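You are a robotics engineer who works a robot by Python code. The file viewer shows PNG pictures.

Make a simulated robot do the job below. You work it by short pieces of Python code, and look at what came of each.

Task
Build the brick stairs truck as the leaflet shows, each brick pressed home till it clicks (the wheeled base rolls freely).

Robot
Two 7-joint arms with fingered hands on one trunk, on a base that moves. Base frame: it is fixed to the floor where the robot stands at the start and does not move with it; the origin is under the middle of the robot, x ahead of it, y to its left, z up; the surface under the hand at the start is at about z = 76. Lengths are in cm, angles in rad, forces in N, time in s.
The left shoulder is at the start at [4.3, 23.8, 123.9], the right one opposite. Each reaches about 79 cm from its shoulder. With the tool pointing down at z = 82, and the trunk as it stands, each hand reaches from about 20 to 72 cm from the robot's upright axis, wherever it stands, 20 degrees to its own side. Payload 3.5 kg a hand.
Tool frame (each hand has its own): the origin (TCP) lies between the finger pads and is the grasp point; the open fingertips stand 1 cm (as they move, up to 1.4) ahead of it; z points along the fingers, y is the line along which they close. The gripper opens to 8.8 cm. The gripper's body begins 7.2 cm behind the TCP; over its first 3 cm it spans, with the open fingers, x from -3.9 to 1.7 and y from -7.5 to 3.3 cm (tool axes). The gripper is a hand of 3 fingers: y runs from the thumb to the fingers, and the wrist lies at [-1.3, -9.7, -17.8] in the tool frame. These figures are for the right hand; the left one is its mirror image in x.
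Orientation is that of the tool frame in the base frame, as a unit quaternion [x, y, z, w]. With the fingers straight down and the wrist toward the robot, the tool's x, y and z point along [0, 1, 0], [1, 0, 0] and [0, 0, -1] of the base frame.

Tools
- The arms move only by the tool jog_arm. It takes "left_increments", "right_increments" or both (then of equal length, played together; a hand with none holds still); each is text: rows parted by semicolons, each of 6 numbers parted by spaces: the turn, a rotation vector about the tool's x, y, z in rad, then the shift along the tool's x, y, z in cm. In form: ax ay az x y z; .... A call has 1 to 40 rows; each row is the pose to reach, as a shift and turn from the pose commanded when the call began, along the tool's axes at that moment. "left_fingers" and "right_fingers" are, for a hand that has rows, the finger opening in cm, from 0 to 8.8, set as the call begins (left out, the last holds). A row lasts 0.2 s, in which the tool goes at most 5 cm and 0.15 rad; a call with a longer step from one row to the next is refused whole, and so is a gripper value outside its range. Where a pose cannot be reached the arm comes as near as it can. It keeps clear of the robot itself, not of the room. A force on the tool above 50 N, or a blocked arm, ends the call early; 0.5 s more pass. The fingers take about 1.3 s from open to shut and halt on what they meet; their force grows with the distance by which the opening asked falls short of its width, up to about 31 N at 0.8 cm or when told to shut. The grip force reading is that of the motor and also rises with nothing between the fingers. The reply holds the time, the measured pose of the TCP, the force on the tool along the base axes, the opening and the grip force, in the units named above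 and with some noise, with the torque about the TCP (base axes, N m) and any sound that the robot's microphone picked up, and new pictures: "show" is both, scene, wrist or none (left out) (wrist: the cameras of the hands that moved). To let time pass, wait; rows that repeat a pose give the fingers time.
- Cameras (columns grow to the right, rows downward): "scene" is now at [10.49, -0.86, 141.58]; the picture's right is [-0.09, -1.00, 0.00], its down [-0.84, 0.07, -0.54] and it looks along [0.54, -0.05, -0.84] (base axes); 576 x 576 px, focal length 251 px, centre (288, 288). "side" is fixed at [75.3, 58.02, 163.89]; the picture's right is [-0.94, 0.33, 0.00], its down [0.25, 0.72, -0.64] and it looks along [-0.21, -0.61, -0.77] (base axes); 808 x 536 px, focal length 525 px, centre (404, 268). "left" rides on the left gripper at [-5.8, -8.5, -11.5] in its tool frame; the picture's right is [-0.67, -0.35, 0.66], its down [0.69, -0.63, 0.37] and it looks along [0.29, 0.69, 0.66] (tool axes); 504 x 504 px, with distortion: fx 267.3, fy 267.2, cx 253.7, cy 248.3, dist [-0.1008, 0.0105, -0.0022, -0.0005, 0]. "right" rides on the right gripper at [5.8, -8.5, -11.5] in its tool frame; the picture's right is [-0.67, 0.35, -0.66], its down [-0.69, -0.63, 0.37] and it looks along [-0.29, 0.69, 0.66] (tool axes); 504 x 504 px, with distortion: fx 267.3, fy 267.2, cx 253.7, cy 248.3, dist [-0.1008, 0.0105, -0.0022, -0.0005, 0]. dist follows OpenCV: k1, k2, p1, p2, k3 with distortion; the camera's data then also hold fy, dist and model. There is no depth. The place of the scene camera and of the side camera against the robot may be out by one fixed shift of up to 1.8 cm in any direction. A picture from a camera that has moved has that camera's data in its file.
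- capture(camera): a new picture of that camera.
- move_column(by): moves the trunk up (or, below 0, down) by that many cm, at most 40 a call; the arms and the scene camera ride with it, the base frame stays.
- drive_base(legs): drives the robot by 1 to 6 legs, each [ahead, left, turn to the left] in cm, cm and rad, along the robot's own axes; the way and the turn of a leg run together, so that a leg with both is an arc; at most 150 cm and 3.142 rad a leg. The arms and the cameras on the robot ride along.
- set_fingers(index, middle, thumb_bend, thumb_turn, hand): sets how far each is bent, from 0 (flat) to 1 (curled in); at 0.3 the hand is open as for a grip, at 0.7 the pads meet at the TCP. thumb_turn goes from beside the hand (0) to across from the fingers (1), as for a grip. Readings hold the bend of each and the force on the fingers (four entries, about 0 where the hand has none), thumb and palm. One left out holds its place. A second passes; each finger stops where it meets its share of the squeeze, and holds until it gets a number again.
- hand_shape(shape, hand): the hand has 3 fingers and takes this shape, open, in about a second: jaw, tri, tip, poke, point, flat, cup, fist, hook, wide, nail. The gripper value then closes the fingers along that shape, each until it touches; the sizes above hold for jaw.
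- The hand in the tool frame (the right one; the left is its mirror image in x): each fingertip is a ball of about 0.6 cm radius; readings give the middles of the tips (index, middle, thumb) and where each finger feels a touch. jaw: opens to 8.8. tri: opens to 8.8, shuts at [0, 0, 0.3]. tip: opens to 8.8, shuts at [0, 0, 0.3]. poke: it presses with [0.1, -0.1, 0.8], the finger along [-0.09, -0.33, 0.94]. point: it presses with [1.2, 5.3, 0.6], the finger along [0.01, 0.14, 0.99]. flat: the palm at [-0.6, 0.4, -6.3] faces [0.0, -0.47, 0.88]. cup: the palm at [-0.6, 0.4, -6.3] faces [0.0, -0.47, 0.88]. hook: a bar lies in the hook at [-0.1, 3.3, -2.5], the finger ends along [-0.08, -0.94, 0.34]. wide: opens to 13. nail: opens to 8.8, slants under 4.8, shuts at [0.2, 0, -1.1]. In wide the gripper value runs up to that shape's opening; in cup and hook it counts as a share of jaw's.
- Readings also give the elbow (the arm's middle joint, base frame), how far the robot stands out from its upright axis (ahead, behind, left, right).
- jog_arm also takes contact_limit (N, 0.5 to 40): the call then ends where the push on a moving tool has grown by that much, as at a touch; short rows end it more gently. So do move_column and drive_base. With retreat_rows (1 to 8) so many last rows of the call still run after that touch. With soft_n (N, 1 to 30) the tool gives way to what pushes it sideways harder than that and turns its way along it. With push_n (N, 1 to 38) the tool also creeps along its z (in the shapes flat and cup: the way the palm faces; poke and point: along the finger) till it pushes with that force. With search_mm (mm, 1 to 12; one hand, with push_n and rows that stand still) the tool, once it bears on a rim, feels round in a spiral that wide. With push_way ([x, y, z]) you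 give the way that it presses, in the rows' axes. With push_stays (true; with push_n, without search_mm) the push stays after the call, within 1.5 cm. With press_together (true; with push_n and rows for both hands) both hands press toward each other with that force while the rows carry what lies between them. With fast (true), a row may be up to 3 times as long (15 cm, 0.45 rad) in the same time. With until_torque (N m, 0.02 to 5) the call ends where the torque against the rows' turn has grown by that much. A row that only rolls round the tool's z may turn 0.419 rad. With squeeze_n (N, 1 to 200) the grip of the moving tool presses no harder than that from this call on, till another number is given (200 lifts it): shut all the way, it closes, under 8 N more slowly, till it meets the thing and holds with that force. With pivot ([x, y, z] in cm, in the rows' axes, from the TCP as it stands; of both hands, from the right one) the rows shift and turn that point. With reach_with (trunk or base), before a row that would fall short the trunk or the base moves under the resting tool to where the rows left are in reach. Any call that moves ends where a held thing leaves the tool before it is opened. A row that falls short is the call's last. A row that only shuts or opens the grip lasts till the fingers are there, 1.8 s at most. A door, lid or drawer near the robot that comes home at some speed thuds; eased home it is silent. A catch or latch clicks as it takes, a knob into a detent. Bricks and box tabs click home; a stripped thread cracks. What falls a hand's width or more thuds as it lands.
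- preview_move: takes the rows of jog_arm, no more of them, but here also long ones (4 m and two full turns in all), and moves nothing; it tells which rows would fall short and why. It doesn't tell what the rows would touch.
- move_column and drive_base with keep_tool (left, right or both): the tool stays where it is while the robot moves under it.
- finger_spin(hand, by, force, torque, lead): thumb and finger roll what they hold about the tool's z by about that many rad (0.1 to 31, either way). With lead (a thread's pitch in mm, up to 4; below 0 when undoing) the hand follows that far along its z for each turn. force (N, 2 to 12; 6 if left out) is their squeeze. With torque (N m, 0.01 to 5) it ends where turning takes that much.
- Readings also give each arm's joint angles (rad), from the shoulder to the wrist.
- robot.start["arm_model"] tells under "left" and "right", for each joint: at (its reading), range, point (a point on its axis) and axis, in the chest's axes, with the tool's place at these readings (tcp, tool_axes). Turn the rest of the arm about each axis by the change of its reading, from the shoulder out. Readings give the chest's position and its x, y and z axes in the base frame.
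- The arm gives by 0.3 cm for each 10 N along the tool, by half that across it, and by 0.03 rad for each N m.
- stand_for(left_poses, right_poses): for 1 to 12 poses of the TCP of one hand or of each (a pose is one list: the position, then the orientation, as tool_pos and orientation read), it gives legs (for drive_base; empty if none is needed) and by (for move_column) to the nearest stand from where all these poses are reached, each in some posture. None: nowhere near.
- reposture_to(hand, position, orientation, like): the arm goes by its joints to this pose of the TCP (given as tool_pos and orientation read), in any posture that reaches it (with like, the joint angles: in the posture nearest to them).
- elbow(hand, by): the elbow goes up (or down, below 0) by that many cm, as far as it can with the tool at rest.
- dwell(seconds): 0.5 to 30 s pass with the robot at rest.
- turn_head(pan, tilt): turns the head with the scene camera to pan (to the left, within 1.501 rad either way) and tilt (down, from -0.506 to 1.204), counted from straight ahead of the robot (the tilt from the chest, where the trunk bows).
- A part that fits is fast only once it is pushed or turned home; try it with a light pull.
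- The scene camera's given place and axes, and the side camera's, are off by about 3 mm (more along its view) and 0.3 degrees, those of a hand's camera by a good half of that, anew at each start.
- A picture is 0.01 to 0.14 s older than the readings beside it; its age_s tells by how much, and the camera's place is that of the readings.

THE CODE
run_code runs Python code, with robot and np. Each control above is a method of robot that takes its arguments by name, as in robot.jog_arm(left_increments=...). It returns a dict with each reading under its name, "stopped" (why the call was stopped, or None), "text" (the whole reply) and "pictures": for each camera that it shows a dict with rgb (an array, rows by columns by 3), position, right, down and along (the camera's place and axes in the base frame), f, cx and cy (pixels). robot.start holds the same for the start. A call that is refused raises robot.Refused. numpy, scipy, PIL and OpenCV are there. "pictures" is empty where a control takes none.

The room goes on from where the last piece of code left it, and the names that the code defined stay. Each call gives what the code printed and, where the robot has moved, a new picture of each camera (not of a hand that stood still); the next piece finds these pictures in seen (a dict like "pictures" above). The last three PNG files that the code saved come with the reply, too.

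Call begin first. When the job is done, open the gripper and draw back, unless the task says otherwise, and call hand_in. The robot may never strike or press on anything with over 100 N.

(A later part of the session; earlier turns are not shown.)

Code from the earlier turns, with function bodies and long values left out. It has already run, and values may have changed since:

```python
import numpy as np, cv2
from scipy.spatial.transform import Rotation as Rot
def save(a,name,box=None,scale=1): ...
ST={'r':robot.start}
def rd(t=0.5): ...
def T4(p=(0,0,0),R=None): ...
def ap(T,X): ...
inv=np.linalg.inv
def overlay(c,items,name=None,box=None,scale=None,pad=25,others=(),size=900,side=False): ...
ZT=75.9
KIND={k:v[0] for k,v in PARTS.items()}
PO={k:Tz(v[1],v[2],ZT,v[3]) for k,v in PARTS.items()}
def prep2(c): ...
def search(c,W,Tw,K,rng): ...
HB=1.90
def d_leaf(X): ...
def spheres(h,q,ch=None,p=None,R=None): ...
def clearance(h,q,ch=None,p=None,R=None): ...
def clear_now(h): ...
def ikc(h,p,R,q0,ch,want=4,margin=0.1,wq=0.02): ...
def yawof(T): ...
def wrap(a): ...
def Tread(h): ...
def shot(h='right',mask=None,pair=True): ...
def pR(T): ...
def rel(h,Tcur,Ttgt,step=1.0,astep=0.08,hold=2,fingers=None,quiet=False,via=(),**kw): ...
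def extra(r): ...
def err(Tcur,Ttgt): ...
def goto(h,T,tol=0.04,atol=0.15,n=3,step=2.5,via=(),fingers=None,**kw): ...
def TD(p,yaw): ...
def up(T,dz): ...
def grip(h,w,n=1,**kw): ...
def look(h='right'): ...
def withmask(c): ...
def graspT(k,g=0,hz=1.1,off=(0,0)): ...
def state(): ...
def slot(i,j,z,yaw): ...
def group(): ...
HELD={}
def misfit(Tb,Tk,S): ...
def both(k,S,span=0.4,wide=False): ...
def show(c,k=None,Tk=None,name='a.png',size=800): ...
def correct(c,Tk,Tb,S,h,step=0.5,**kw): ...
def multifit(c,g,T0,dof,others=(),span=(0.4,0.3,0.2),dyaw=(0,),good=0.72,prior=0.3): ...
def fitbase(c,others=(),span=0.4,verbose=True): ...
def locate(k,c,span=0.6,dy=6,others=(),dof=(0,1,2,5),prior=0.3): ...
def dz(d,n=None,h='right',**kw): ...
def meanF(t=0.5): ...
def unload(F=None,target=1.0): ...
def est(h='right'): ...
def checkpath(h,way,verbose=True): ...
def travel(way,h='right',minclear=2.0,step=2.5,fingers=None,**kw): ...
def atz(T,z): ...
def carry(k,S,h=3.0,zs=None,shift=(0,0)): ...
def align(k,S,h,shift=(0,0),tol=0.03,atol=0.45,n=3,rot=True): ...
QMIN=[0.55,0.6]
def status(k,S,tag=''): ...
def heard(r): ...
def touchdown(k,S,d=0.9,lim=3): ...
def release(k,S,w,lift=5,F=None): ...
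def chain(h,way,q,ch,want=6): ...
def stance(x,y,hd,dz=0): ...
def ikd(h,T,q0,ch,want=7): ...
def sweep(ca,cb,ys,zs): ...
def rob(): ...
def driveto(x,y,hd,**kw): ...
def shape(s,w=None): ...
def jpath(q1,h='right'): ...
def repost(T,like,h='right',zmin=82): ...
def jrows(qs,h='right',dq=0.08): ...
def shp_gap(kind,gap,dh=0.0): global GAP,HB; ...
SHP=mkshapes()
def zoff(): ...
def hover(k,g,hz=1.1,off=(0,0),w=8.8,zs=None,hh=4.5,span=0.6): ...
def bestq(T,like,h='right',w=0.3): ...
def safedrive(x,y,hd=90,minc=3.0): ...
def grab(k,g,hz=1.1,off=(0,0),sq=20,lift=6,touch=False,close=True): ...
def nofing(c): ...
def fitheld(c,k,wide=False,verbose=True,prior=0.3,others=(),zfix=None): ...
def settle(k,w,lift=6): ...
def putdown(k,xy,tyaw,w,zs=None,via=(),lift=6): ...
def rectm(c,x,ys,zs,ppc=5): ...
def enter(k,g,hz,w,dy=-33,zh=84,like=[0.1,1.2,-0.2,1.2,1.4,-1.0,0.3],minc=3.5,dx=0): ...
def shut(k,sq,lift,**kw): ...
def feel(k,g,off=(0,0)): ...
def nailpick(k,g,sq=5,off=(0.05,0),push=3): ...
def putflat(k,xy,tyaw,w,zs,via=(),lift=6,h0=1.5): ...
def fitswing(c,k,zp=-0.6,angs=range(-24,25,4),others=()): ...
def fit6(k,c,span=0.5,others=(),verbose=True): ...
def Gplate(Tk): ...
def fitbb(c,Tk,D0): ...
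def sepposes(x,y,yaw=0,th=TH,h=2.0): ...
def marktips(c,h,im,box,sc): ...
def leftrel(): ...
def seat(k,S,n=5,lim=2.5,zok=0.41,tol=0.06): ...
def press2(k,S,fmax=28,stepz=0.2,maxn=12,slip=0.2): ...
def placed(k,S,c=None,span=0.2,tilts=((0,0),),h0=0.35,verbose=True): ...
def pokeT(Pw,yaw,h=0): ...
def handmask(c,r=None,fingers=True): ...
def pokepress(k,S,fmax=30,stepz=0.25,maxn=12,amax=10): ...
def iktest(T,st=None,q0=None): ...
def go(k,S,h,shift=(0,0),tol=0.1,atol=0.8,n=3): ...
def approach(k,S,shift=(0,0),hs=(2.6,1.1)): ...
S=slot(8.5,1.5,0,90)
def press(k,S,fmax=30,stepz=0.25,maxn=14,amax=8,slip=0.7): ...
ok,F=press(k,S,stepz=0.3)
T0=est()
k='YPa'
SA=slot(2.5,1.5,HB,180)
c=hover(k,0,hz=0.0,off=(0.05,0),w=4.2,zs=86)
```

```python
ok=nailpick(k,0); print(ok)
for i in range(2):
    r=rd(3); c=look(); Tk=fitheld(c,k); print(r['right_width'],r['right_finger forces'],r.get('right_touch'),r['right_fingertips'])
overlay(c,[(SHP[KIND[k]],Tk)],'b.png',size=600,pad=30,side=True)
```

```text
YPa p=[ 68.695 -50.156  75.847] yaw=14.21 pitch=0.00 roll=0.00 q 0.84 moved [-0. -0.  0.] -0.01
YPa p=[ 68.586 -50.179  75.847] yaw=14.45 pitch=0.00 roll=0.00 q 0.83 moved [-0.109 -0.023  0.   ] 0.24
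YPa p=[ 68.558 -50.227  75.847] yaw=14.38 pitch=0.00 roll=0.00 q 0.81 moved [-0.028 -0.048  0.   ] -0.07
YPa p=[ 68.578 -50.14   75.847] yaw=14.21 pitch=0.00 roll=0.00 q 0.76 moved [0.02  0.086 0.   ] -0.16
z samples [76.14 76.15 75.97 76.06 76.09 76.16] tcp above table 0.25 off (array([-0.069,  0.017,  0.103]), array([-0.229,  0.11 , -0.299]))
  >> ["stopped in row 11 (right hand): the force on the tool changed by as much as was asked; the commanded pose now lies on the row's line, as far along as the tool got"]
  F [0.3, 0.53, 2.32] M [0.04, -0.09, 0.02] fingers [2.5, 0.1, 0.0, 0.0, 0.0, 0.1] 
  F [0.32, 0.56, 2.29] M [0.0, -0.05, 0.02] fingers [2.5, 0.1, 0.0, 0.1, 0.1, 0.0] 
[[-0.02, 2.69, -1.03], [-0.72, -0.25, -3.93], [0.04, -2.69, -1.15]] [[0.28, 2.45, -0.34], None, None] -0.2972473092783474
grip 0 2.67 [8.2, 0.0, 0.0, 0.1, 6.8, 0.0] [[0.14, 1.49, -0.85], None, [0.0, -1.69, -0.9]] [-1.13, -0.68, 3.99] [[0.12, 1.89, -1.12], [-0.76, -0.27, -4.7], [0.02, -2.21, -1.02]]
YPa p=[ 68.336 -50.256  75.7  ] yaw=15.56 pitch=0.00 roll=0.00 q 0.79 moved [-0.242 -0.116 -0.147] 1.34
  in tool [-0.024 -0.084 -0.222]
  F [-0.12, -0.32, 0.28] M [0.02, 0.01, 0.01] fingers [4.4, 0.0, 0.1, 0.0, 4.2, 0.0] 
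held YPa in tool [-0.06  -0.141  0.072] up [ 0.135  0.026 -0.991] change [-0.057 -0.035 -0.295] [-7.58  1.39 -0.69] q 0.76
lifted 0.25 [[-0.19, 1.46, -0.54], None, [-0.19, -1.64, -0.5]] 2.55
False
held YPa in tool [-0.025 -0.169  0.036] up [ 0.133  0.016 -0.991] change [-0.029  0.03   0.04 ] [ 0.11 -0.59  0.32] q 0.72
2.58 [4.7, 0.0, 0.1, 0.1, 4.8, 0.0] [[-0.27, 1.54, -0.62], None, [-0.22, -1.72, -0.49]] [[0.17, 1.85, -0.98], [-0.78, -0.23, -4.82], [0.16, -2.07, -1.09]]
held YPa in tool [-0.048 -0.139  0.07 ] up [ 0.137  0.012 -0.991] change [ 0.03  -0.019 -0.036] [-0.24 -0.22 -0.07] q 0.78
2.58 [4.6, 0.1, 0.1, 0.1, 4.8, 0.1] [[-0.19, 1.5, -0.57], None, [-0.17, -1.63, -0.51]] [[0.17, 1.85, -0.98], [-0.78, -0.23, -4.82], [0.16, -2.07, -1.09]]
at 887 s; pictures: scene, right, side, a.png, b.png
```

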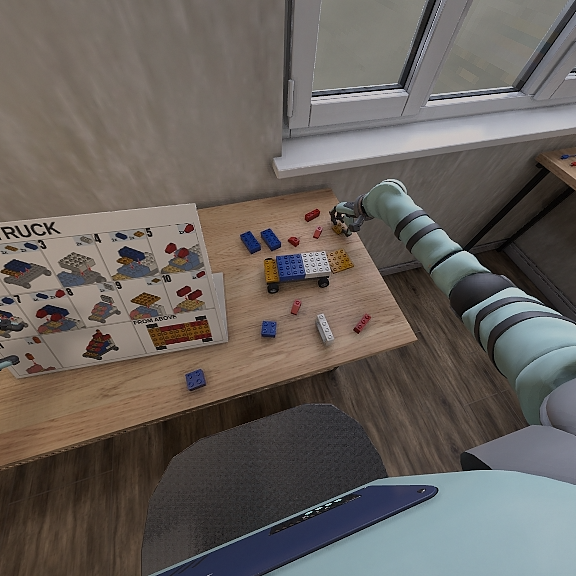

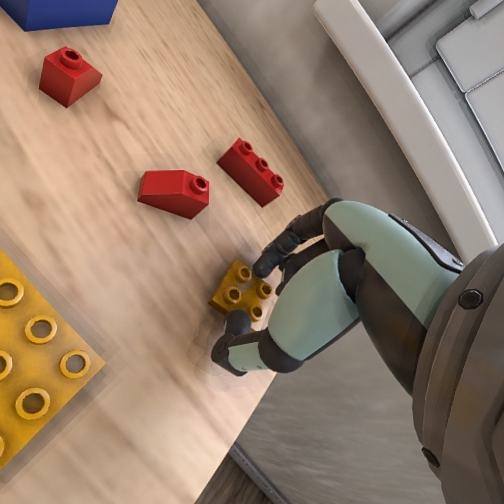

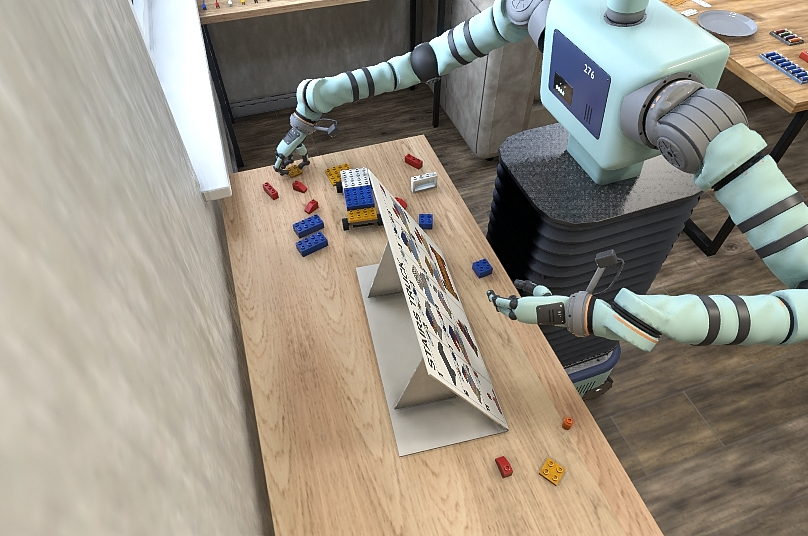

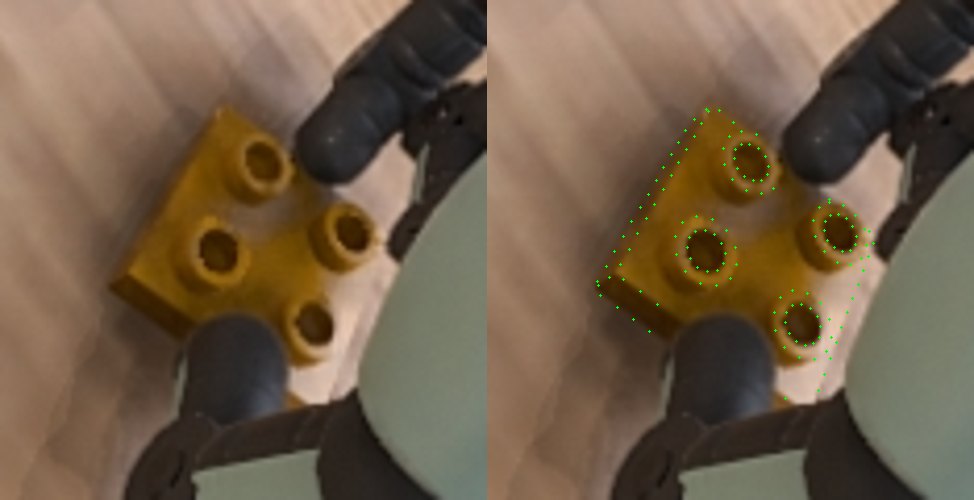

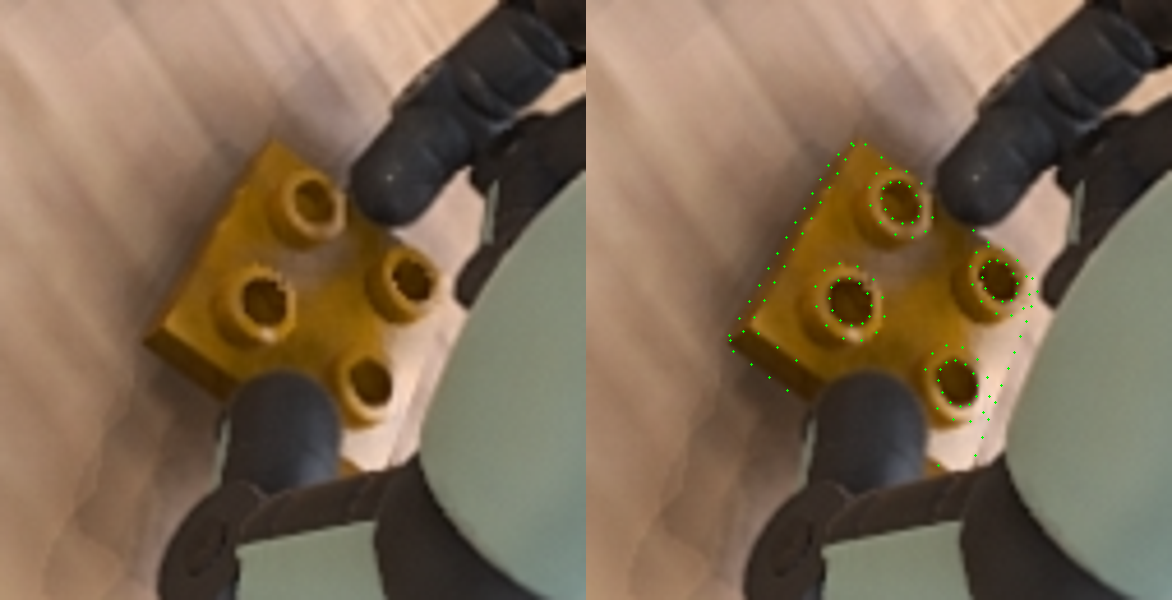

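```python
dz(-0.6,3); c=look(); Tk=fitswing(c,k,angs=(-8,0,8,16)); r=ST['r']; print('lifted %.2f'%(Tk[2,3]-ZT),r['right_width'],r['right_finger forces'],r.get('right_touch'))
for i in range(2):
    r=rd(4); c=look(); Tk=fitheld(c,k); print(r['right_width'],r['right_finger forces'],r.get('right_touch'),r['right_fingertips'])
overlay(c,[(SHP[KIND[k]],Tk)],'b.png',size=600,pad=30,side=True)
```

```text
held YPa in tool [-0.082 -0.108  0.11 ] up [ 0.163  0.005 -0.987] change [ 0.007 -0.004 -0.008] [-0.02 -0.05 -0.01] q 0.70
lifted 0.81 2.58 [4.7, 0.1, 0.0, 0.0, 4.7, 0.0] [[-0.12, 1.54, -0.52], None, [-0.23, -1.75, -0.55]]
held YPa in tool [-0.074 -0.122  0.096] up [ 0.163  0.008 -0.987] change [-0.014  0.006  0.015] [-0.01  0.13 -0.04] q 0.70
2.58 [4.7, 0.0, 0.0, 0.0, 4.7, 0.0] [[-0.23, 1.58, -0.56], None, [-0.18, -1.65, -0.49]] [[0.17, 1.85, -0.98], [-0.78, -0.23, -4.82], [0.16, -2.07, -1.09]]
held YPa in tool [-0.078 -0.116  0.099] up [ 0.165  0.005 -0.986] change [ 0.006 -0.004 -0.004] [-0.11 -0.13  0.  ] q 0.71
2.58 [4.7, 0.1, 0.0, 0.1, 4.7, 0.1] [[-0.28, 1.48, -0.57], None, [-0.18, -1.71, -0.5]] [[0.17, 1.85, -0.98], [-0.78, -0.23, -4.82], [0.16, -2.07, -1.09]]
at 896 s; pictures: scene, right, side, b.png
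```

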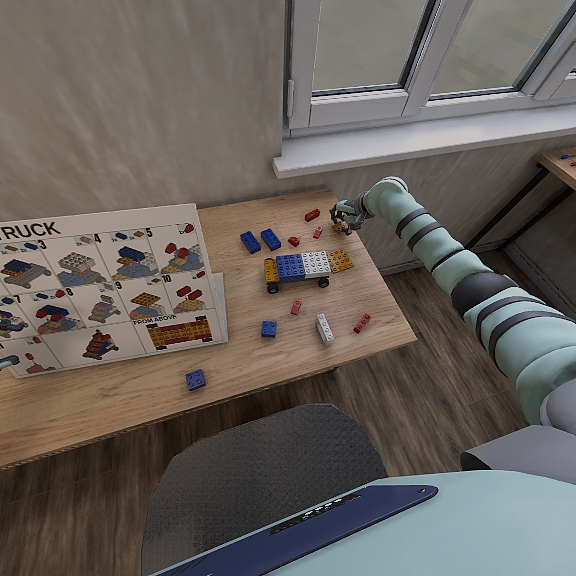

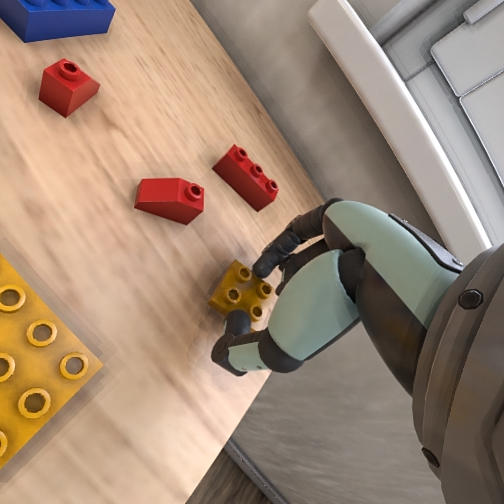

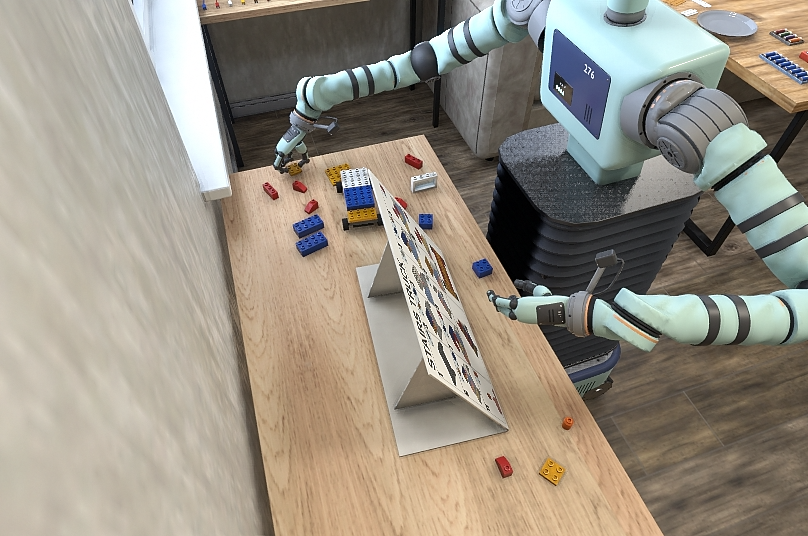

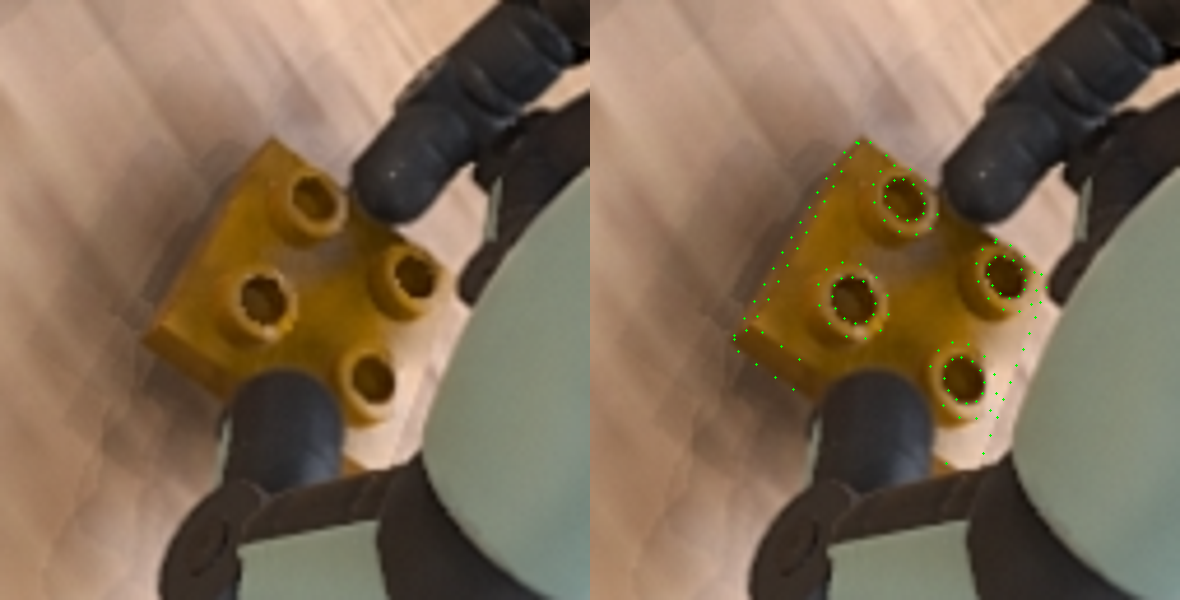

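```python
S=SA
Tt=up(PO['base']@S@inv(HELD[k]),2.5); T0=est()
travel([atz(T0,84.5),atz(Tt,84.5),Tt],step=1.5)
c,Tk,Tb=both(k,S,span=0.5); show(c,k,Tk,size=700); print(ST['r']['right_width'],ST['r'].get('right_touch'))
```

```text
path: leaflet 12.0 wall 15.5 table 14.5 ikerr 0.00 q [ 0.78  0.58 -0.41  1.42  1.94 -1.81 -0.25]
travel -> [56.78, -29.32, 83.4] F [-0.7, -0.6, -0.5] q [ 0.8   0.63 -0.48  1.44  1.96 -1.73 -0.27] clear [12.4, 16.0, 24.6, 15.5] 
held YPa in tool [-0.103 -0.129  0.119] up [ 0.246  0.008 -0.969] change [-0.014 -0.022 -0.024] [-4.73  0.17 -0.74] q 0.76
base p=[ 56.232 -32.421  78.993] yaw=-98.11 pitch=0.00 roll=0.00 q 0.71 moved [-0.057  0.158 -0.01 ]
  misfit [ 0.278 -0.055  2.386] [ 4.89 -0.47 -0.63]
2.58 [[-0.17, 1.49, -0.48], None, [-0.27, -1.72, -0.53]]
at 901 s; pictures: scene, right, side, a.png
```

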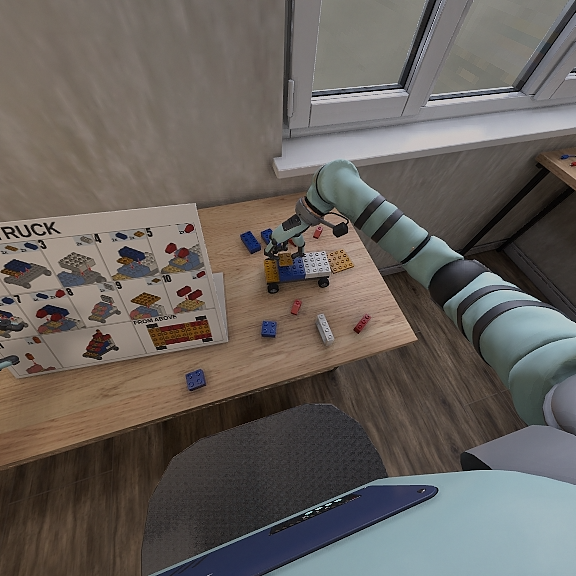

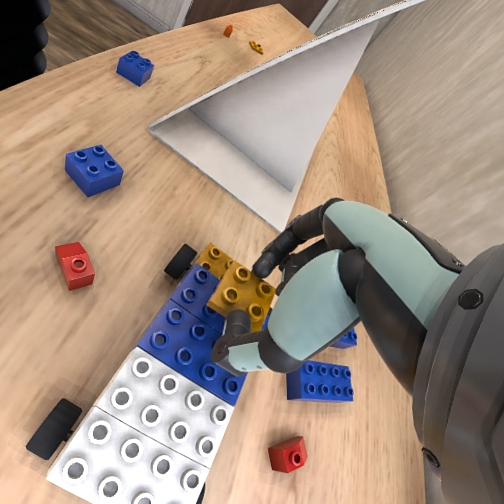

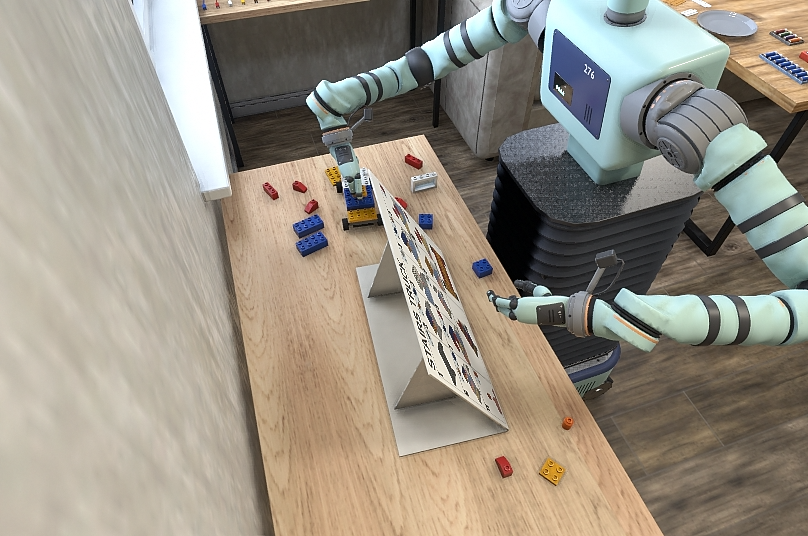

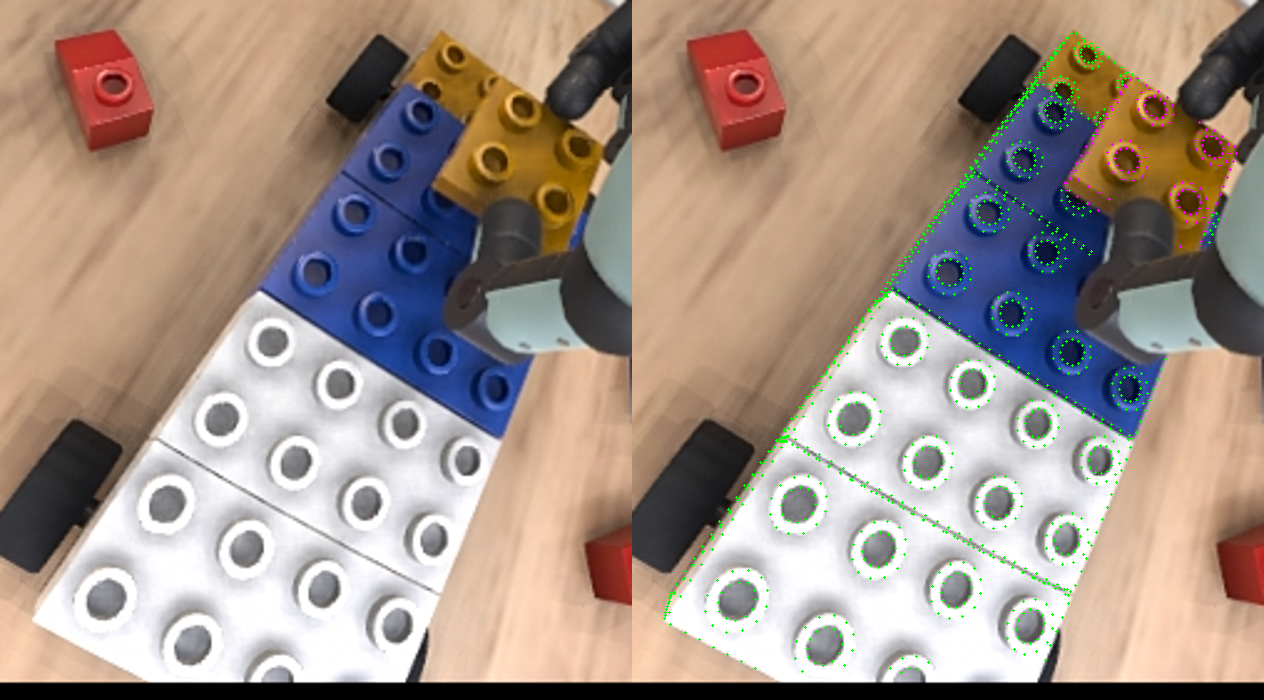

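```python
def levelled(c,Tk,zp=0.5):
    ax=c['tool'][:3,1]; u=Tk[:3,2]; zz=np.array([0,0,1.])
    a=np.arctan2(np.cross(u,zz)@ax,u@zz); Pp=ap(Tk,[0,0,zp])
    return T4(Pp)@T4(R=Rot.from_rotvec(ax*a))@T4(-Pp)@Tk, np.degrees(a)
def gov(k,S,h,tol=0.1,atol=1.2,n=3,zp=0.5,shift=(0,0),fh=None):
    S2=T4((shift[0],shift[1],0))@S
    for it in range(n+1):
        c=look(); Tk=(fh or fitheld)(c,k,verbose=False); Tb=fitbase(c,[(SHP[KIND[k]],Tk)],0,verbose=False)
        Tv,a=levelled(c,Tk,zp); dp,da=misfit(Tb,Tv,S2)
        print('  gov',dp,da.round(2),'swing %.1f'%a,'q %.2f %.2f'%(ST['qk'],ST['qb']),'held',HELD[k][:3,3],ST['r']['right_width'])
        assert ST['qk']>0.5 and ST['qb']>QMIN[1],'poor fit'
        if (np.abs(dp[:2]).max()<tol and abs(dp[2]-h)<0.15 and np.abs(da).max()<atol) or it==n: break
        r=correct(c,Tv,Tb,S2,h,step=0.3,contact_limit=2)
        assert not r['stopped'],'touched'
    return c,Tk,Tb
gov(k,S,1.2,tol=0.12,n=2)
c,Tk,Tb=gov(k,S,0.78,tol=0.055,n=4)
r=dz(0.6,10,contact_limit=1.5); meanF()
c,Tk,dp,da=status(k,S); show(c,k,Tk,size=700); print(ST['r']['right_width'],ST['r'].get('right_touch'))
```

```text
gov [ 0.276 -0.098  2.384] [-0.   -0.44 -0.53] swing 4.9 q 0.76 0.71 held [-0.105 -0.127  0.122] 2.58
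  gov [-0.075  0.013  1.301] [ 0.   -0.2  -0.37] swing 5.2 q 0.75 0.67 held [-0.089 -0.164  0.074] 2.58
  gov [-0.071  0.006  1.311] [ 0.   -0.2  -0.38] swing 5.2 q 0.75 0.69 held [-0.085 -0.168  0.068] 2.58
  gov [0.034 0.032 0.793] [ 0.    0.53 -0.07] swing 4.7 q 0.79 0.67 held [-0.099 -0.133  0.11 ] 2.58
  >> ["stopped in row 6 (right hand): the force on the tool changed by as much as was asked; the commanded pose now lies on the row's line, as far along as the tool got"]
  F [-0.07, -0.07, 1.12] M [-0.01, 0.0, -0.01] fingers [4.9, 0.1, 0.0, 0.0, 5.0, 0.0] 
    misfit [0.009 0.048 0.54 ] [ 0.28  0.19 -0.46] held [-0.058 -0.131  0.083] q 0.88 0.65
2.58 [[-0.24, 1.52, -0.62], None, [-0.2, -1.75, -0.52]]
at 906 s; pictures: scene, right, side, a.png
```

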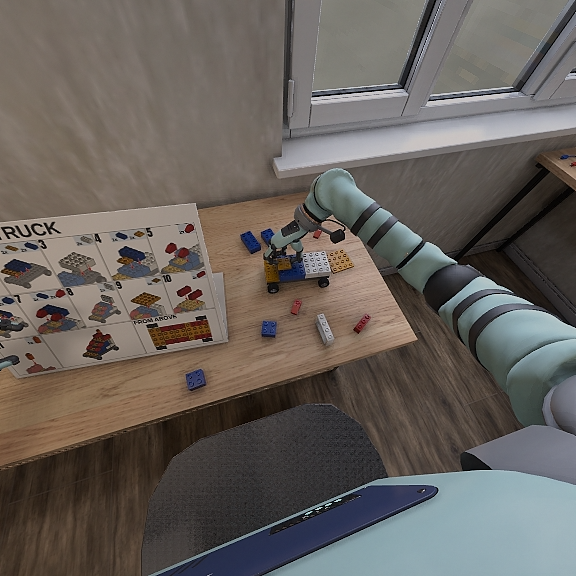

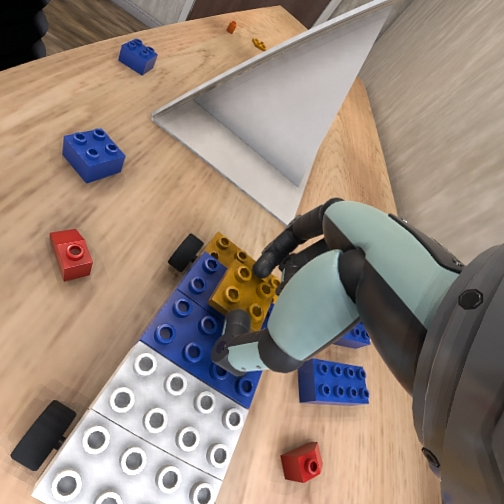

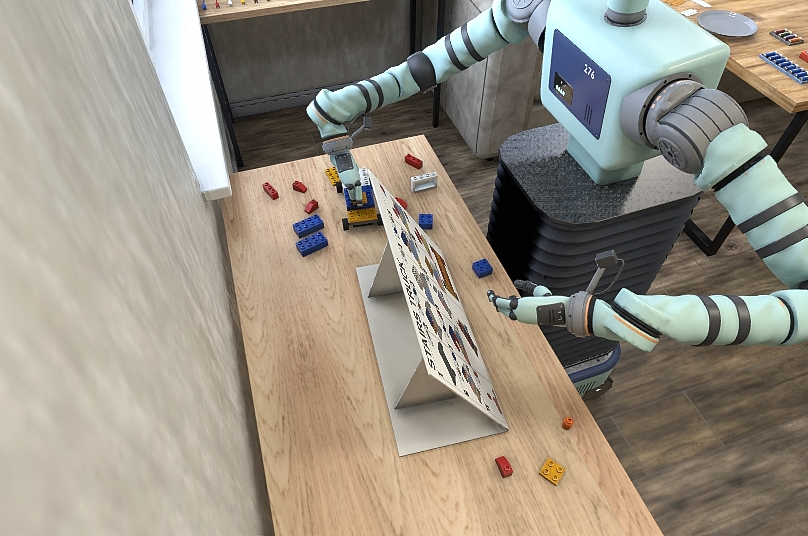

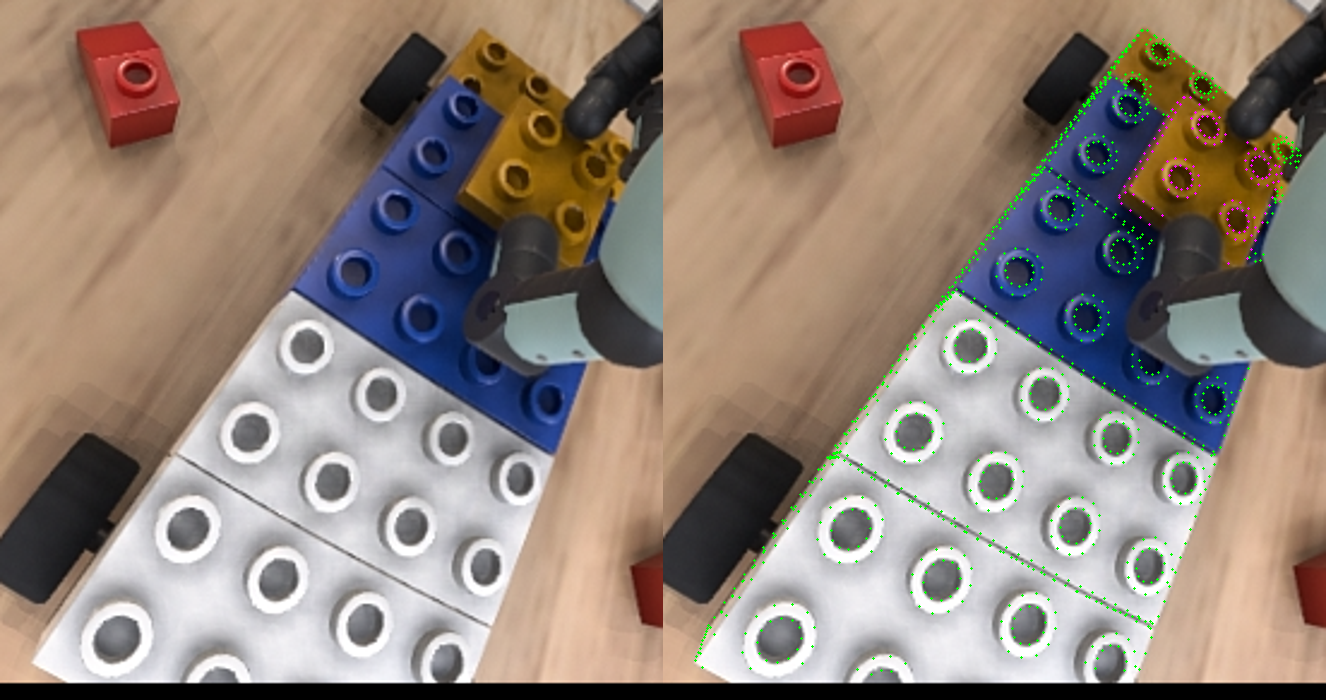

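```python
for i in range(2):
    dz(0.12,2); F=meanF(); c,Tk,dp,da=status(k,S); print(ST['r']['right_width'],ST['r'].get('right_touch'))
    if F[2]>3.5: break
def fixz(c,k,S,Tk,hs=(0.38,0.46)):
    Tb=PO['base']
    for h in hs:
        T=Tb@up(S,h); T,q=multifit(nofing(c),SHP[KIND[k]],T,(0,1,5),span=(0.2,0.2,0)); dp,da=misfit(Tb,T,S); print('   at h',h,dp,da.round(2),'q %.2f'%q)
fixz(c,k,S,Tk)
save(c['rgb'],'a.png',box=(180,225,290,335),scale=7)
```

```text
F [-0.02, -0.14, 0.82] M [-0.04, 0.01, -0.01] fingers [4.9, 0.1, 0.1, 0.0, 5.0, 0.0] 
    misfit [0.009 0.047 0.538] [ 0.23  0.16 -0.41] held [-0.057 -0.132  0.084] q 0.86 0.65
2.58 [[-0.25, 1.53, -0.6], None, [-0.2, -1.74, -0.46]]
  F [0.35, -0.23, 3.87] M [-0.05, 0.01, -0.01] fingers [6.1, 0.0, 0.0, 0.0, 6.3, 0.0] 
    misfit [0.013 0.036 0.519] [ 0.1  -0.62 -0.2 ] held [-0.058 -0.13   0.063] q 0.81 0.64
2.63 [[-0.18, 1.48, -0.61], None, [-0.2, -1.64, -0.63]]
   at h 0.38 [-0.101  0.074  0.38 ] [ 0.    0.   -0.08] q 0.75
   at h 0.46 [-0.043  0.052  0.46 ] [ 0.    0.   -0.13] q 0.84
at 909 s; pictures: scene, side, a.png
```

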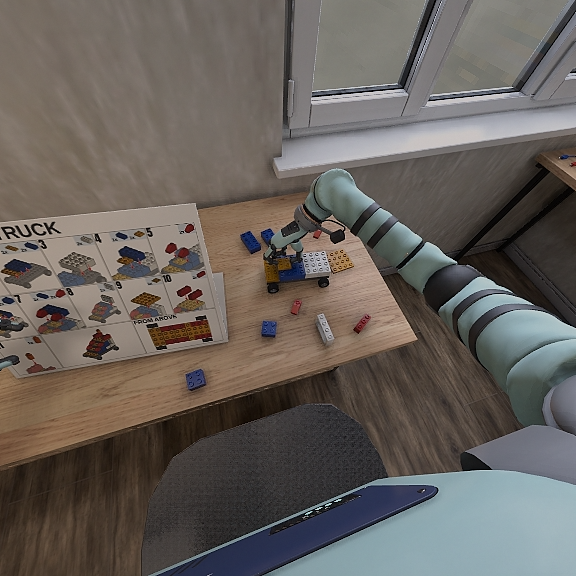

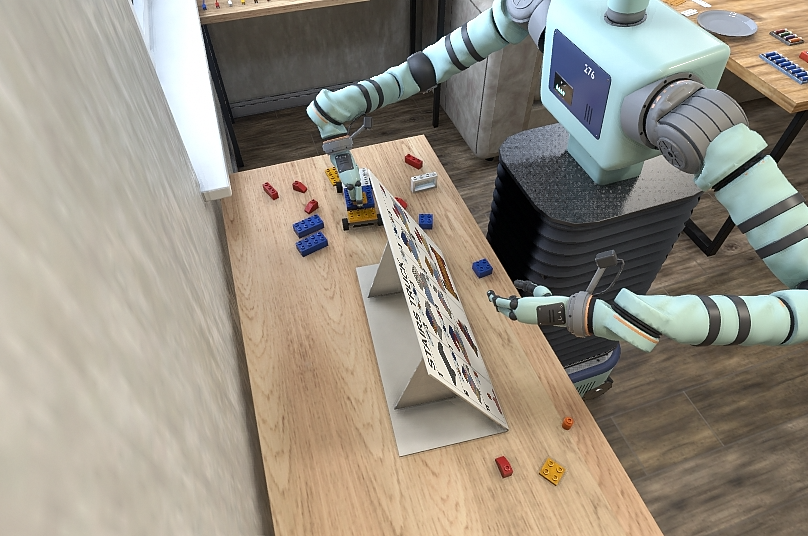

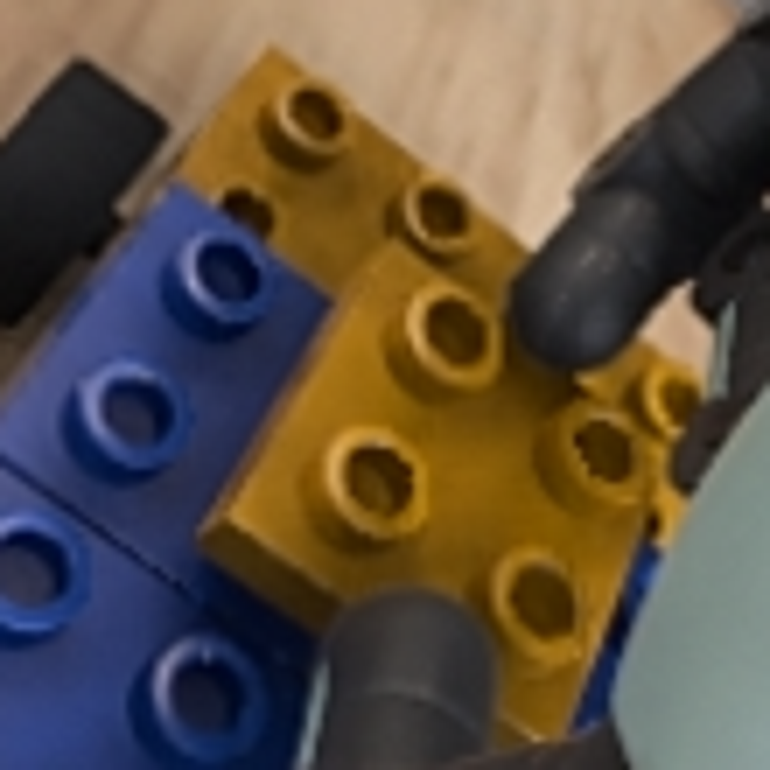

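```python
def nudge(c,dx,dy,dzz,**kw):
    d=PO['base'][:3,:3]@np.array([dx,dy,dzz]); return rel('right',c['tool'],T4(d)@c['tool'],step=0.3,quiet=True,**kw)
def offs(c,k,S,h=0.48):
    Tb=PO['base']; T=Tb@up(S,h); T,q=multifit(nofing(c),SHP[KIND[k]],T,(0,1,5),span=(0.2,0.2,0)); dp,da=misfit(Tb,T,S); print('   at h',h,dp,da.round(2),'q %.2f'%q); return dp
nudge(c,0.04,-0.06,0.3)
c,Tk,dp,da=status(k,S,'lifted')
r=dz(0.5,10,contact_limit=1.5); meanF()
c,Tk,dp,da=status(k,S); offs(c,k,S)
```

```text
lifted misfit [-0.015 -0.099  0.629] [ 1.94  0.04 -0.4 ] held [-0.088 -0.117  0.117] q 0.80 0.68
  >> ["stopped in row 6 (right hand): the force on the tool changed by as much as was asked; the commanded pose now lies on the row's line, as far along as the tool got"]
  F [-0.14, 0.03, -0.2] M [0.03, 0.01, 0.01] fingers [4.9, 0.1, 0.0, 0.1, 5.0, 0.1] 
    misfit [ 0.07  -0.021  0.455] [ 2.94  0.44 -0.49] held [-0.104 -0.117  0.12 ] q 0.82 0.68
   at h 0.48 [ 0.102 -0.078  0.48 ] [0.   0.   0.24] q 0.62
at 912 s; pictures: scene, side
```

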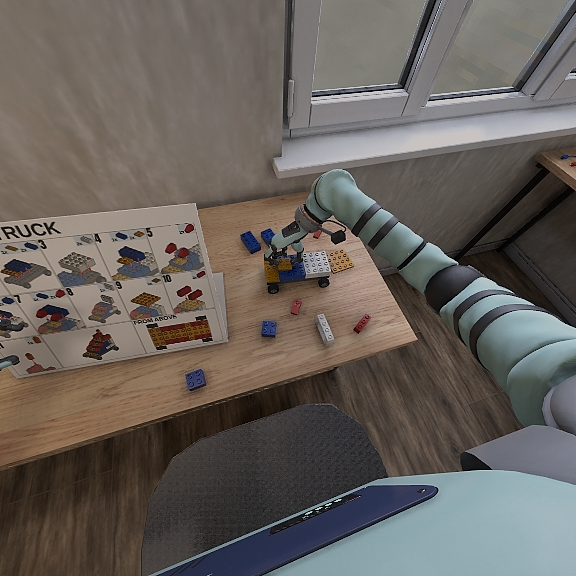

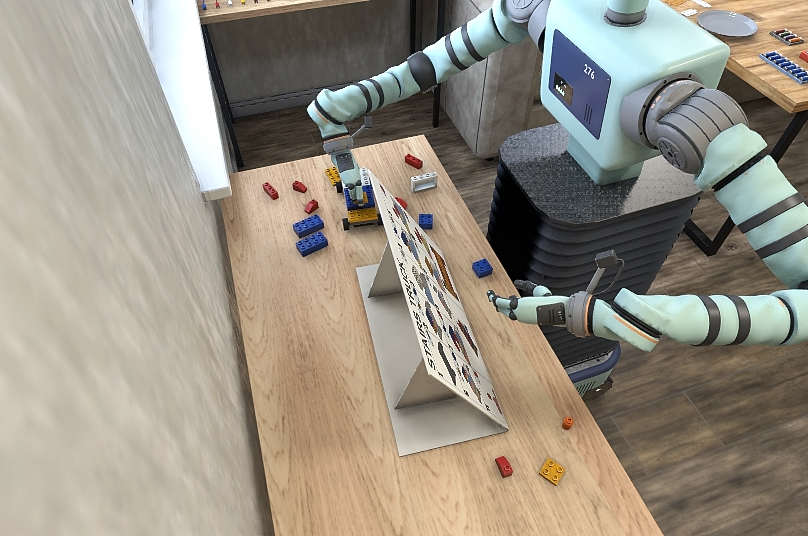

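```python
for i in range(5):
    r=dz(0.12,2); F=meanF(); c,Tk,dp,da=status(k,S); print(ST['r']['right_width'],ST['r'].get('right_touch'))
    if F[2]>3.5: break
offs(c,k,S,0.40)
save(c['rgb'],'a.png',box=(180,225,290,335),scale=7)
```

```text
F [1.45, -0.14, 2.84] M [-0.03, 0.01, -0.01] fingers [5.9, 0.1, 0.1, 0.0, 6.2, 0.1] 
    misfit [ 0.07  -0.031  0.419] [ 0.8   0.52 -0.28] held [-0.083 -0.115  0.089] q 0.84 0.64
2.6 [[-0.21, 1.48, -0.59], None, [-0.21, -1.75, -0.52]]
  F [0.79, 0.03, 5.22] M [0.01, 0.0, 0.01] fingers [6.8, 0.1, 0.0, 0.1, 6.9, 0.0] 
    misfit [ 0.117 -0.046  0.443] [ 0.15 -0.22 -0.28] held [-0.057 -0.152  0.022] q 0.86 0.65
2.61 [[-0.2, 1.48, -0.58], None, [-0.08, -1.71, -0.57]]
   at h 0.4 [ 0.082 -0.035  0.4  ] [ 0.    0.   -0.21] q 0.89
at 915 s; pictures: scene, side, a.png
```

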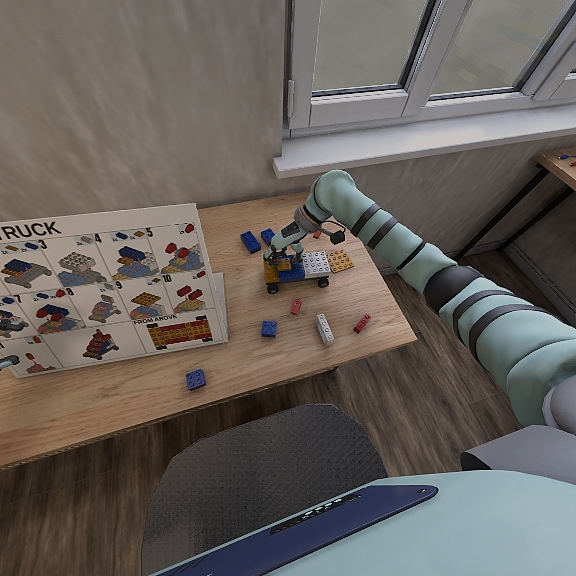

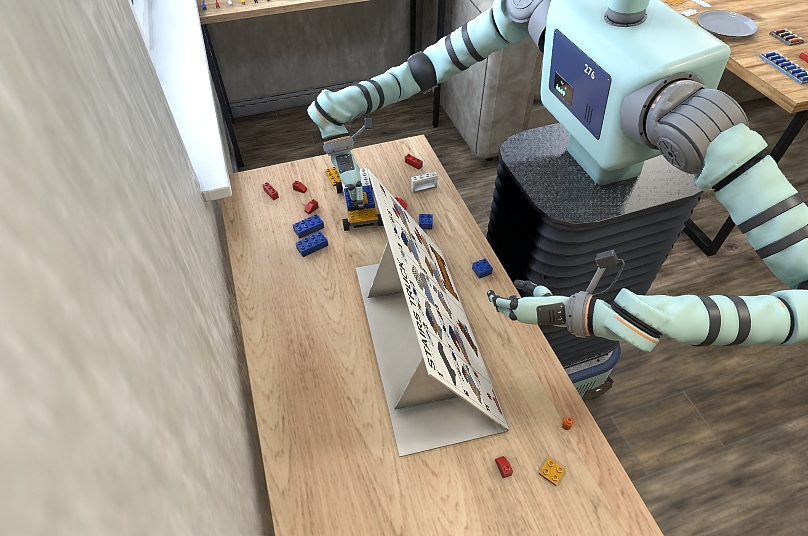

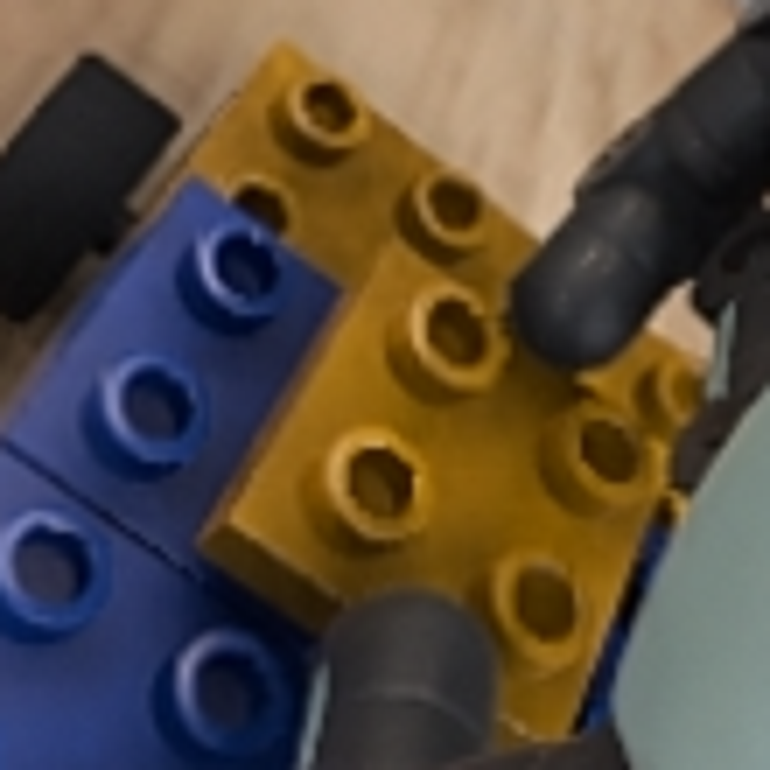

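```python
ok=False
for i in range(8):
    r=dz(0.2,2); ok|=heard(r); F=meanF(); ok|=heard(ST['r']); c,Tk,dp,da=status(k,S); print(ST['r']['right_width'],ST['r'].get('right_touch'))
    if ok or F[2]>15 or ST['r']['right_width']>2.9 or np.abs(da).max()>9: break
print(ok); save(c['rgb'],'a.png',box=(180,225,290,335),scale=7)
```

```text
F [0.79, -0.12, 8.09] M [-0.03, 0.01, 0.02] fingers [7.9, 0.1, 0.0, 0.1, 8.0, 0.1] 
    misfit [ 0.117 -0.039  0.409] [-0.24 -0.22 -0.47] held [-0.052 -0.14  -0.019] q 0.81 0.67
2.66 [[-0.08, 1.5, -0.57], None, [-0.06, -1.67, -0.66]]
  F [0.62, -0.3, 8.18] M [0.01, -0.04, 0.01] fingers [8.6, 0.0, 0.0, 0.0, 8.7, 0.1] 
    misfit [ 0.112 -0.043  0.329] [-3.41 -0.08 -0.48] held [-0.028 -0.135 -0.043] q 0.83 0.67
2.69 [[-0.13, 1.53, -0.75], None, [-0.08, -1.63, -0.68]]
  F [2.58, -0.48, 8.75] M [0.0, 0.01, 0.01] fingers [8.7, 0.0, 0.1, 0.0, 9.0, 0.0] 
    misfit [ 0.1   -0.042  0.158] [ 0.13  0.71 -0.29] held [-0.089 -0.115 -0.063] q 0.83 0.66
2.76 [[-0.09, 1.57, -0.69], None, [-0.01, -1.77, -0.71]]
  >> ['heard: click']
  F [0.81, -0.07, 12.24] M [-0.08, 0.02, -0.01] fingers [9.1, 0.1, 0.0, 0.0, 12.2, 0.0] 
    misfit [ 0.094 -0.041  0.129] [ 0.08  0.13 -0.28] held [-0.065 -0.095 -0.083] q 0.84 0.66
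2.75 [[-0.11, 1.47, -0.65], None, [-0.04, -1.95, -0.69]]
True
at 920 s; pictures: scene, right, side, a.png
```

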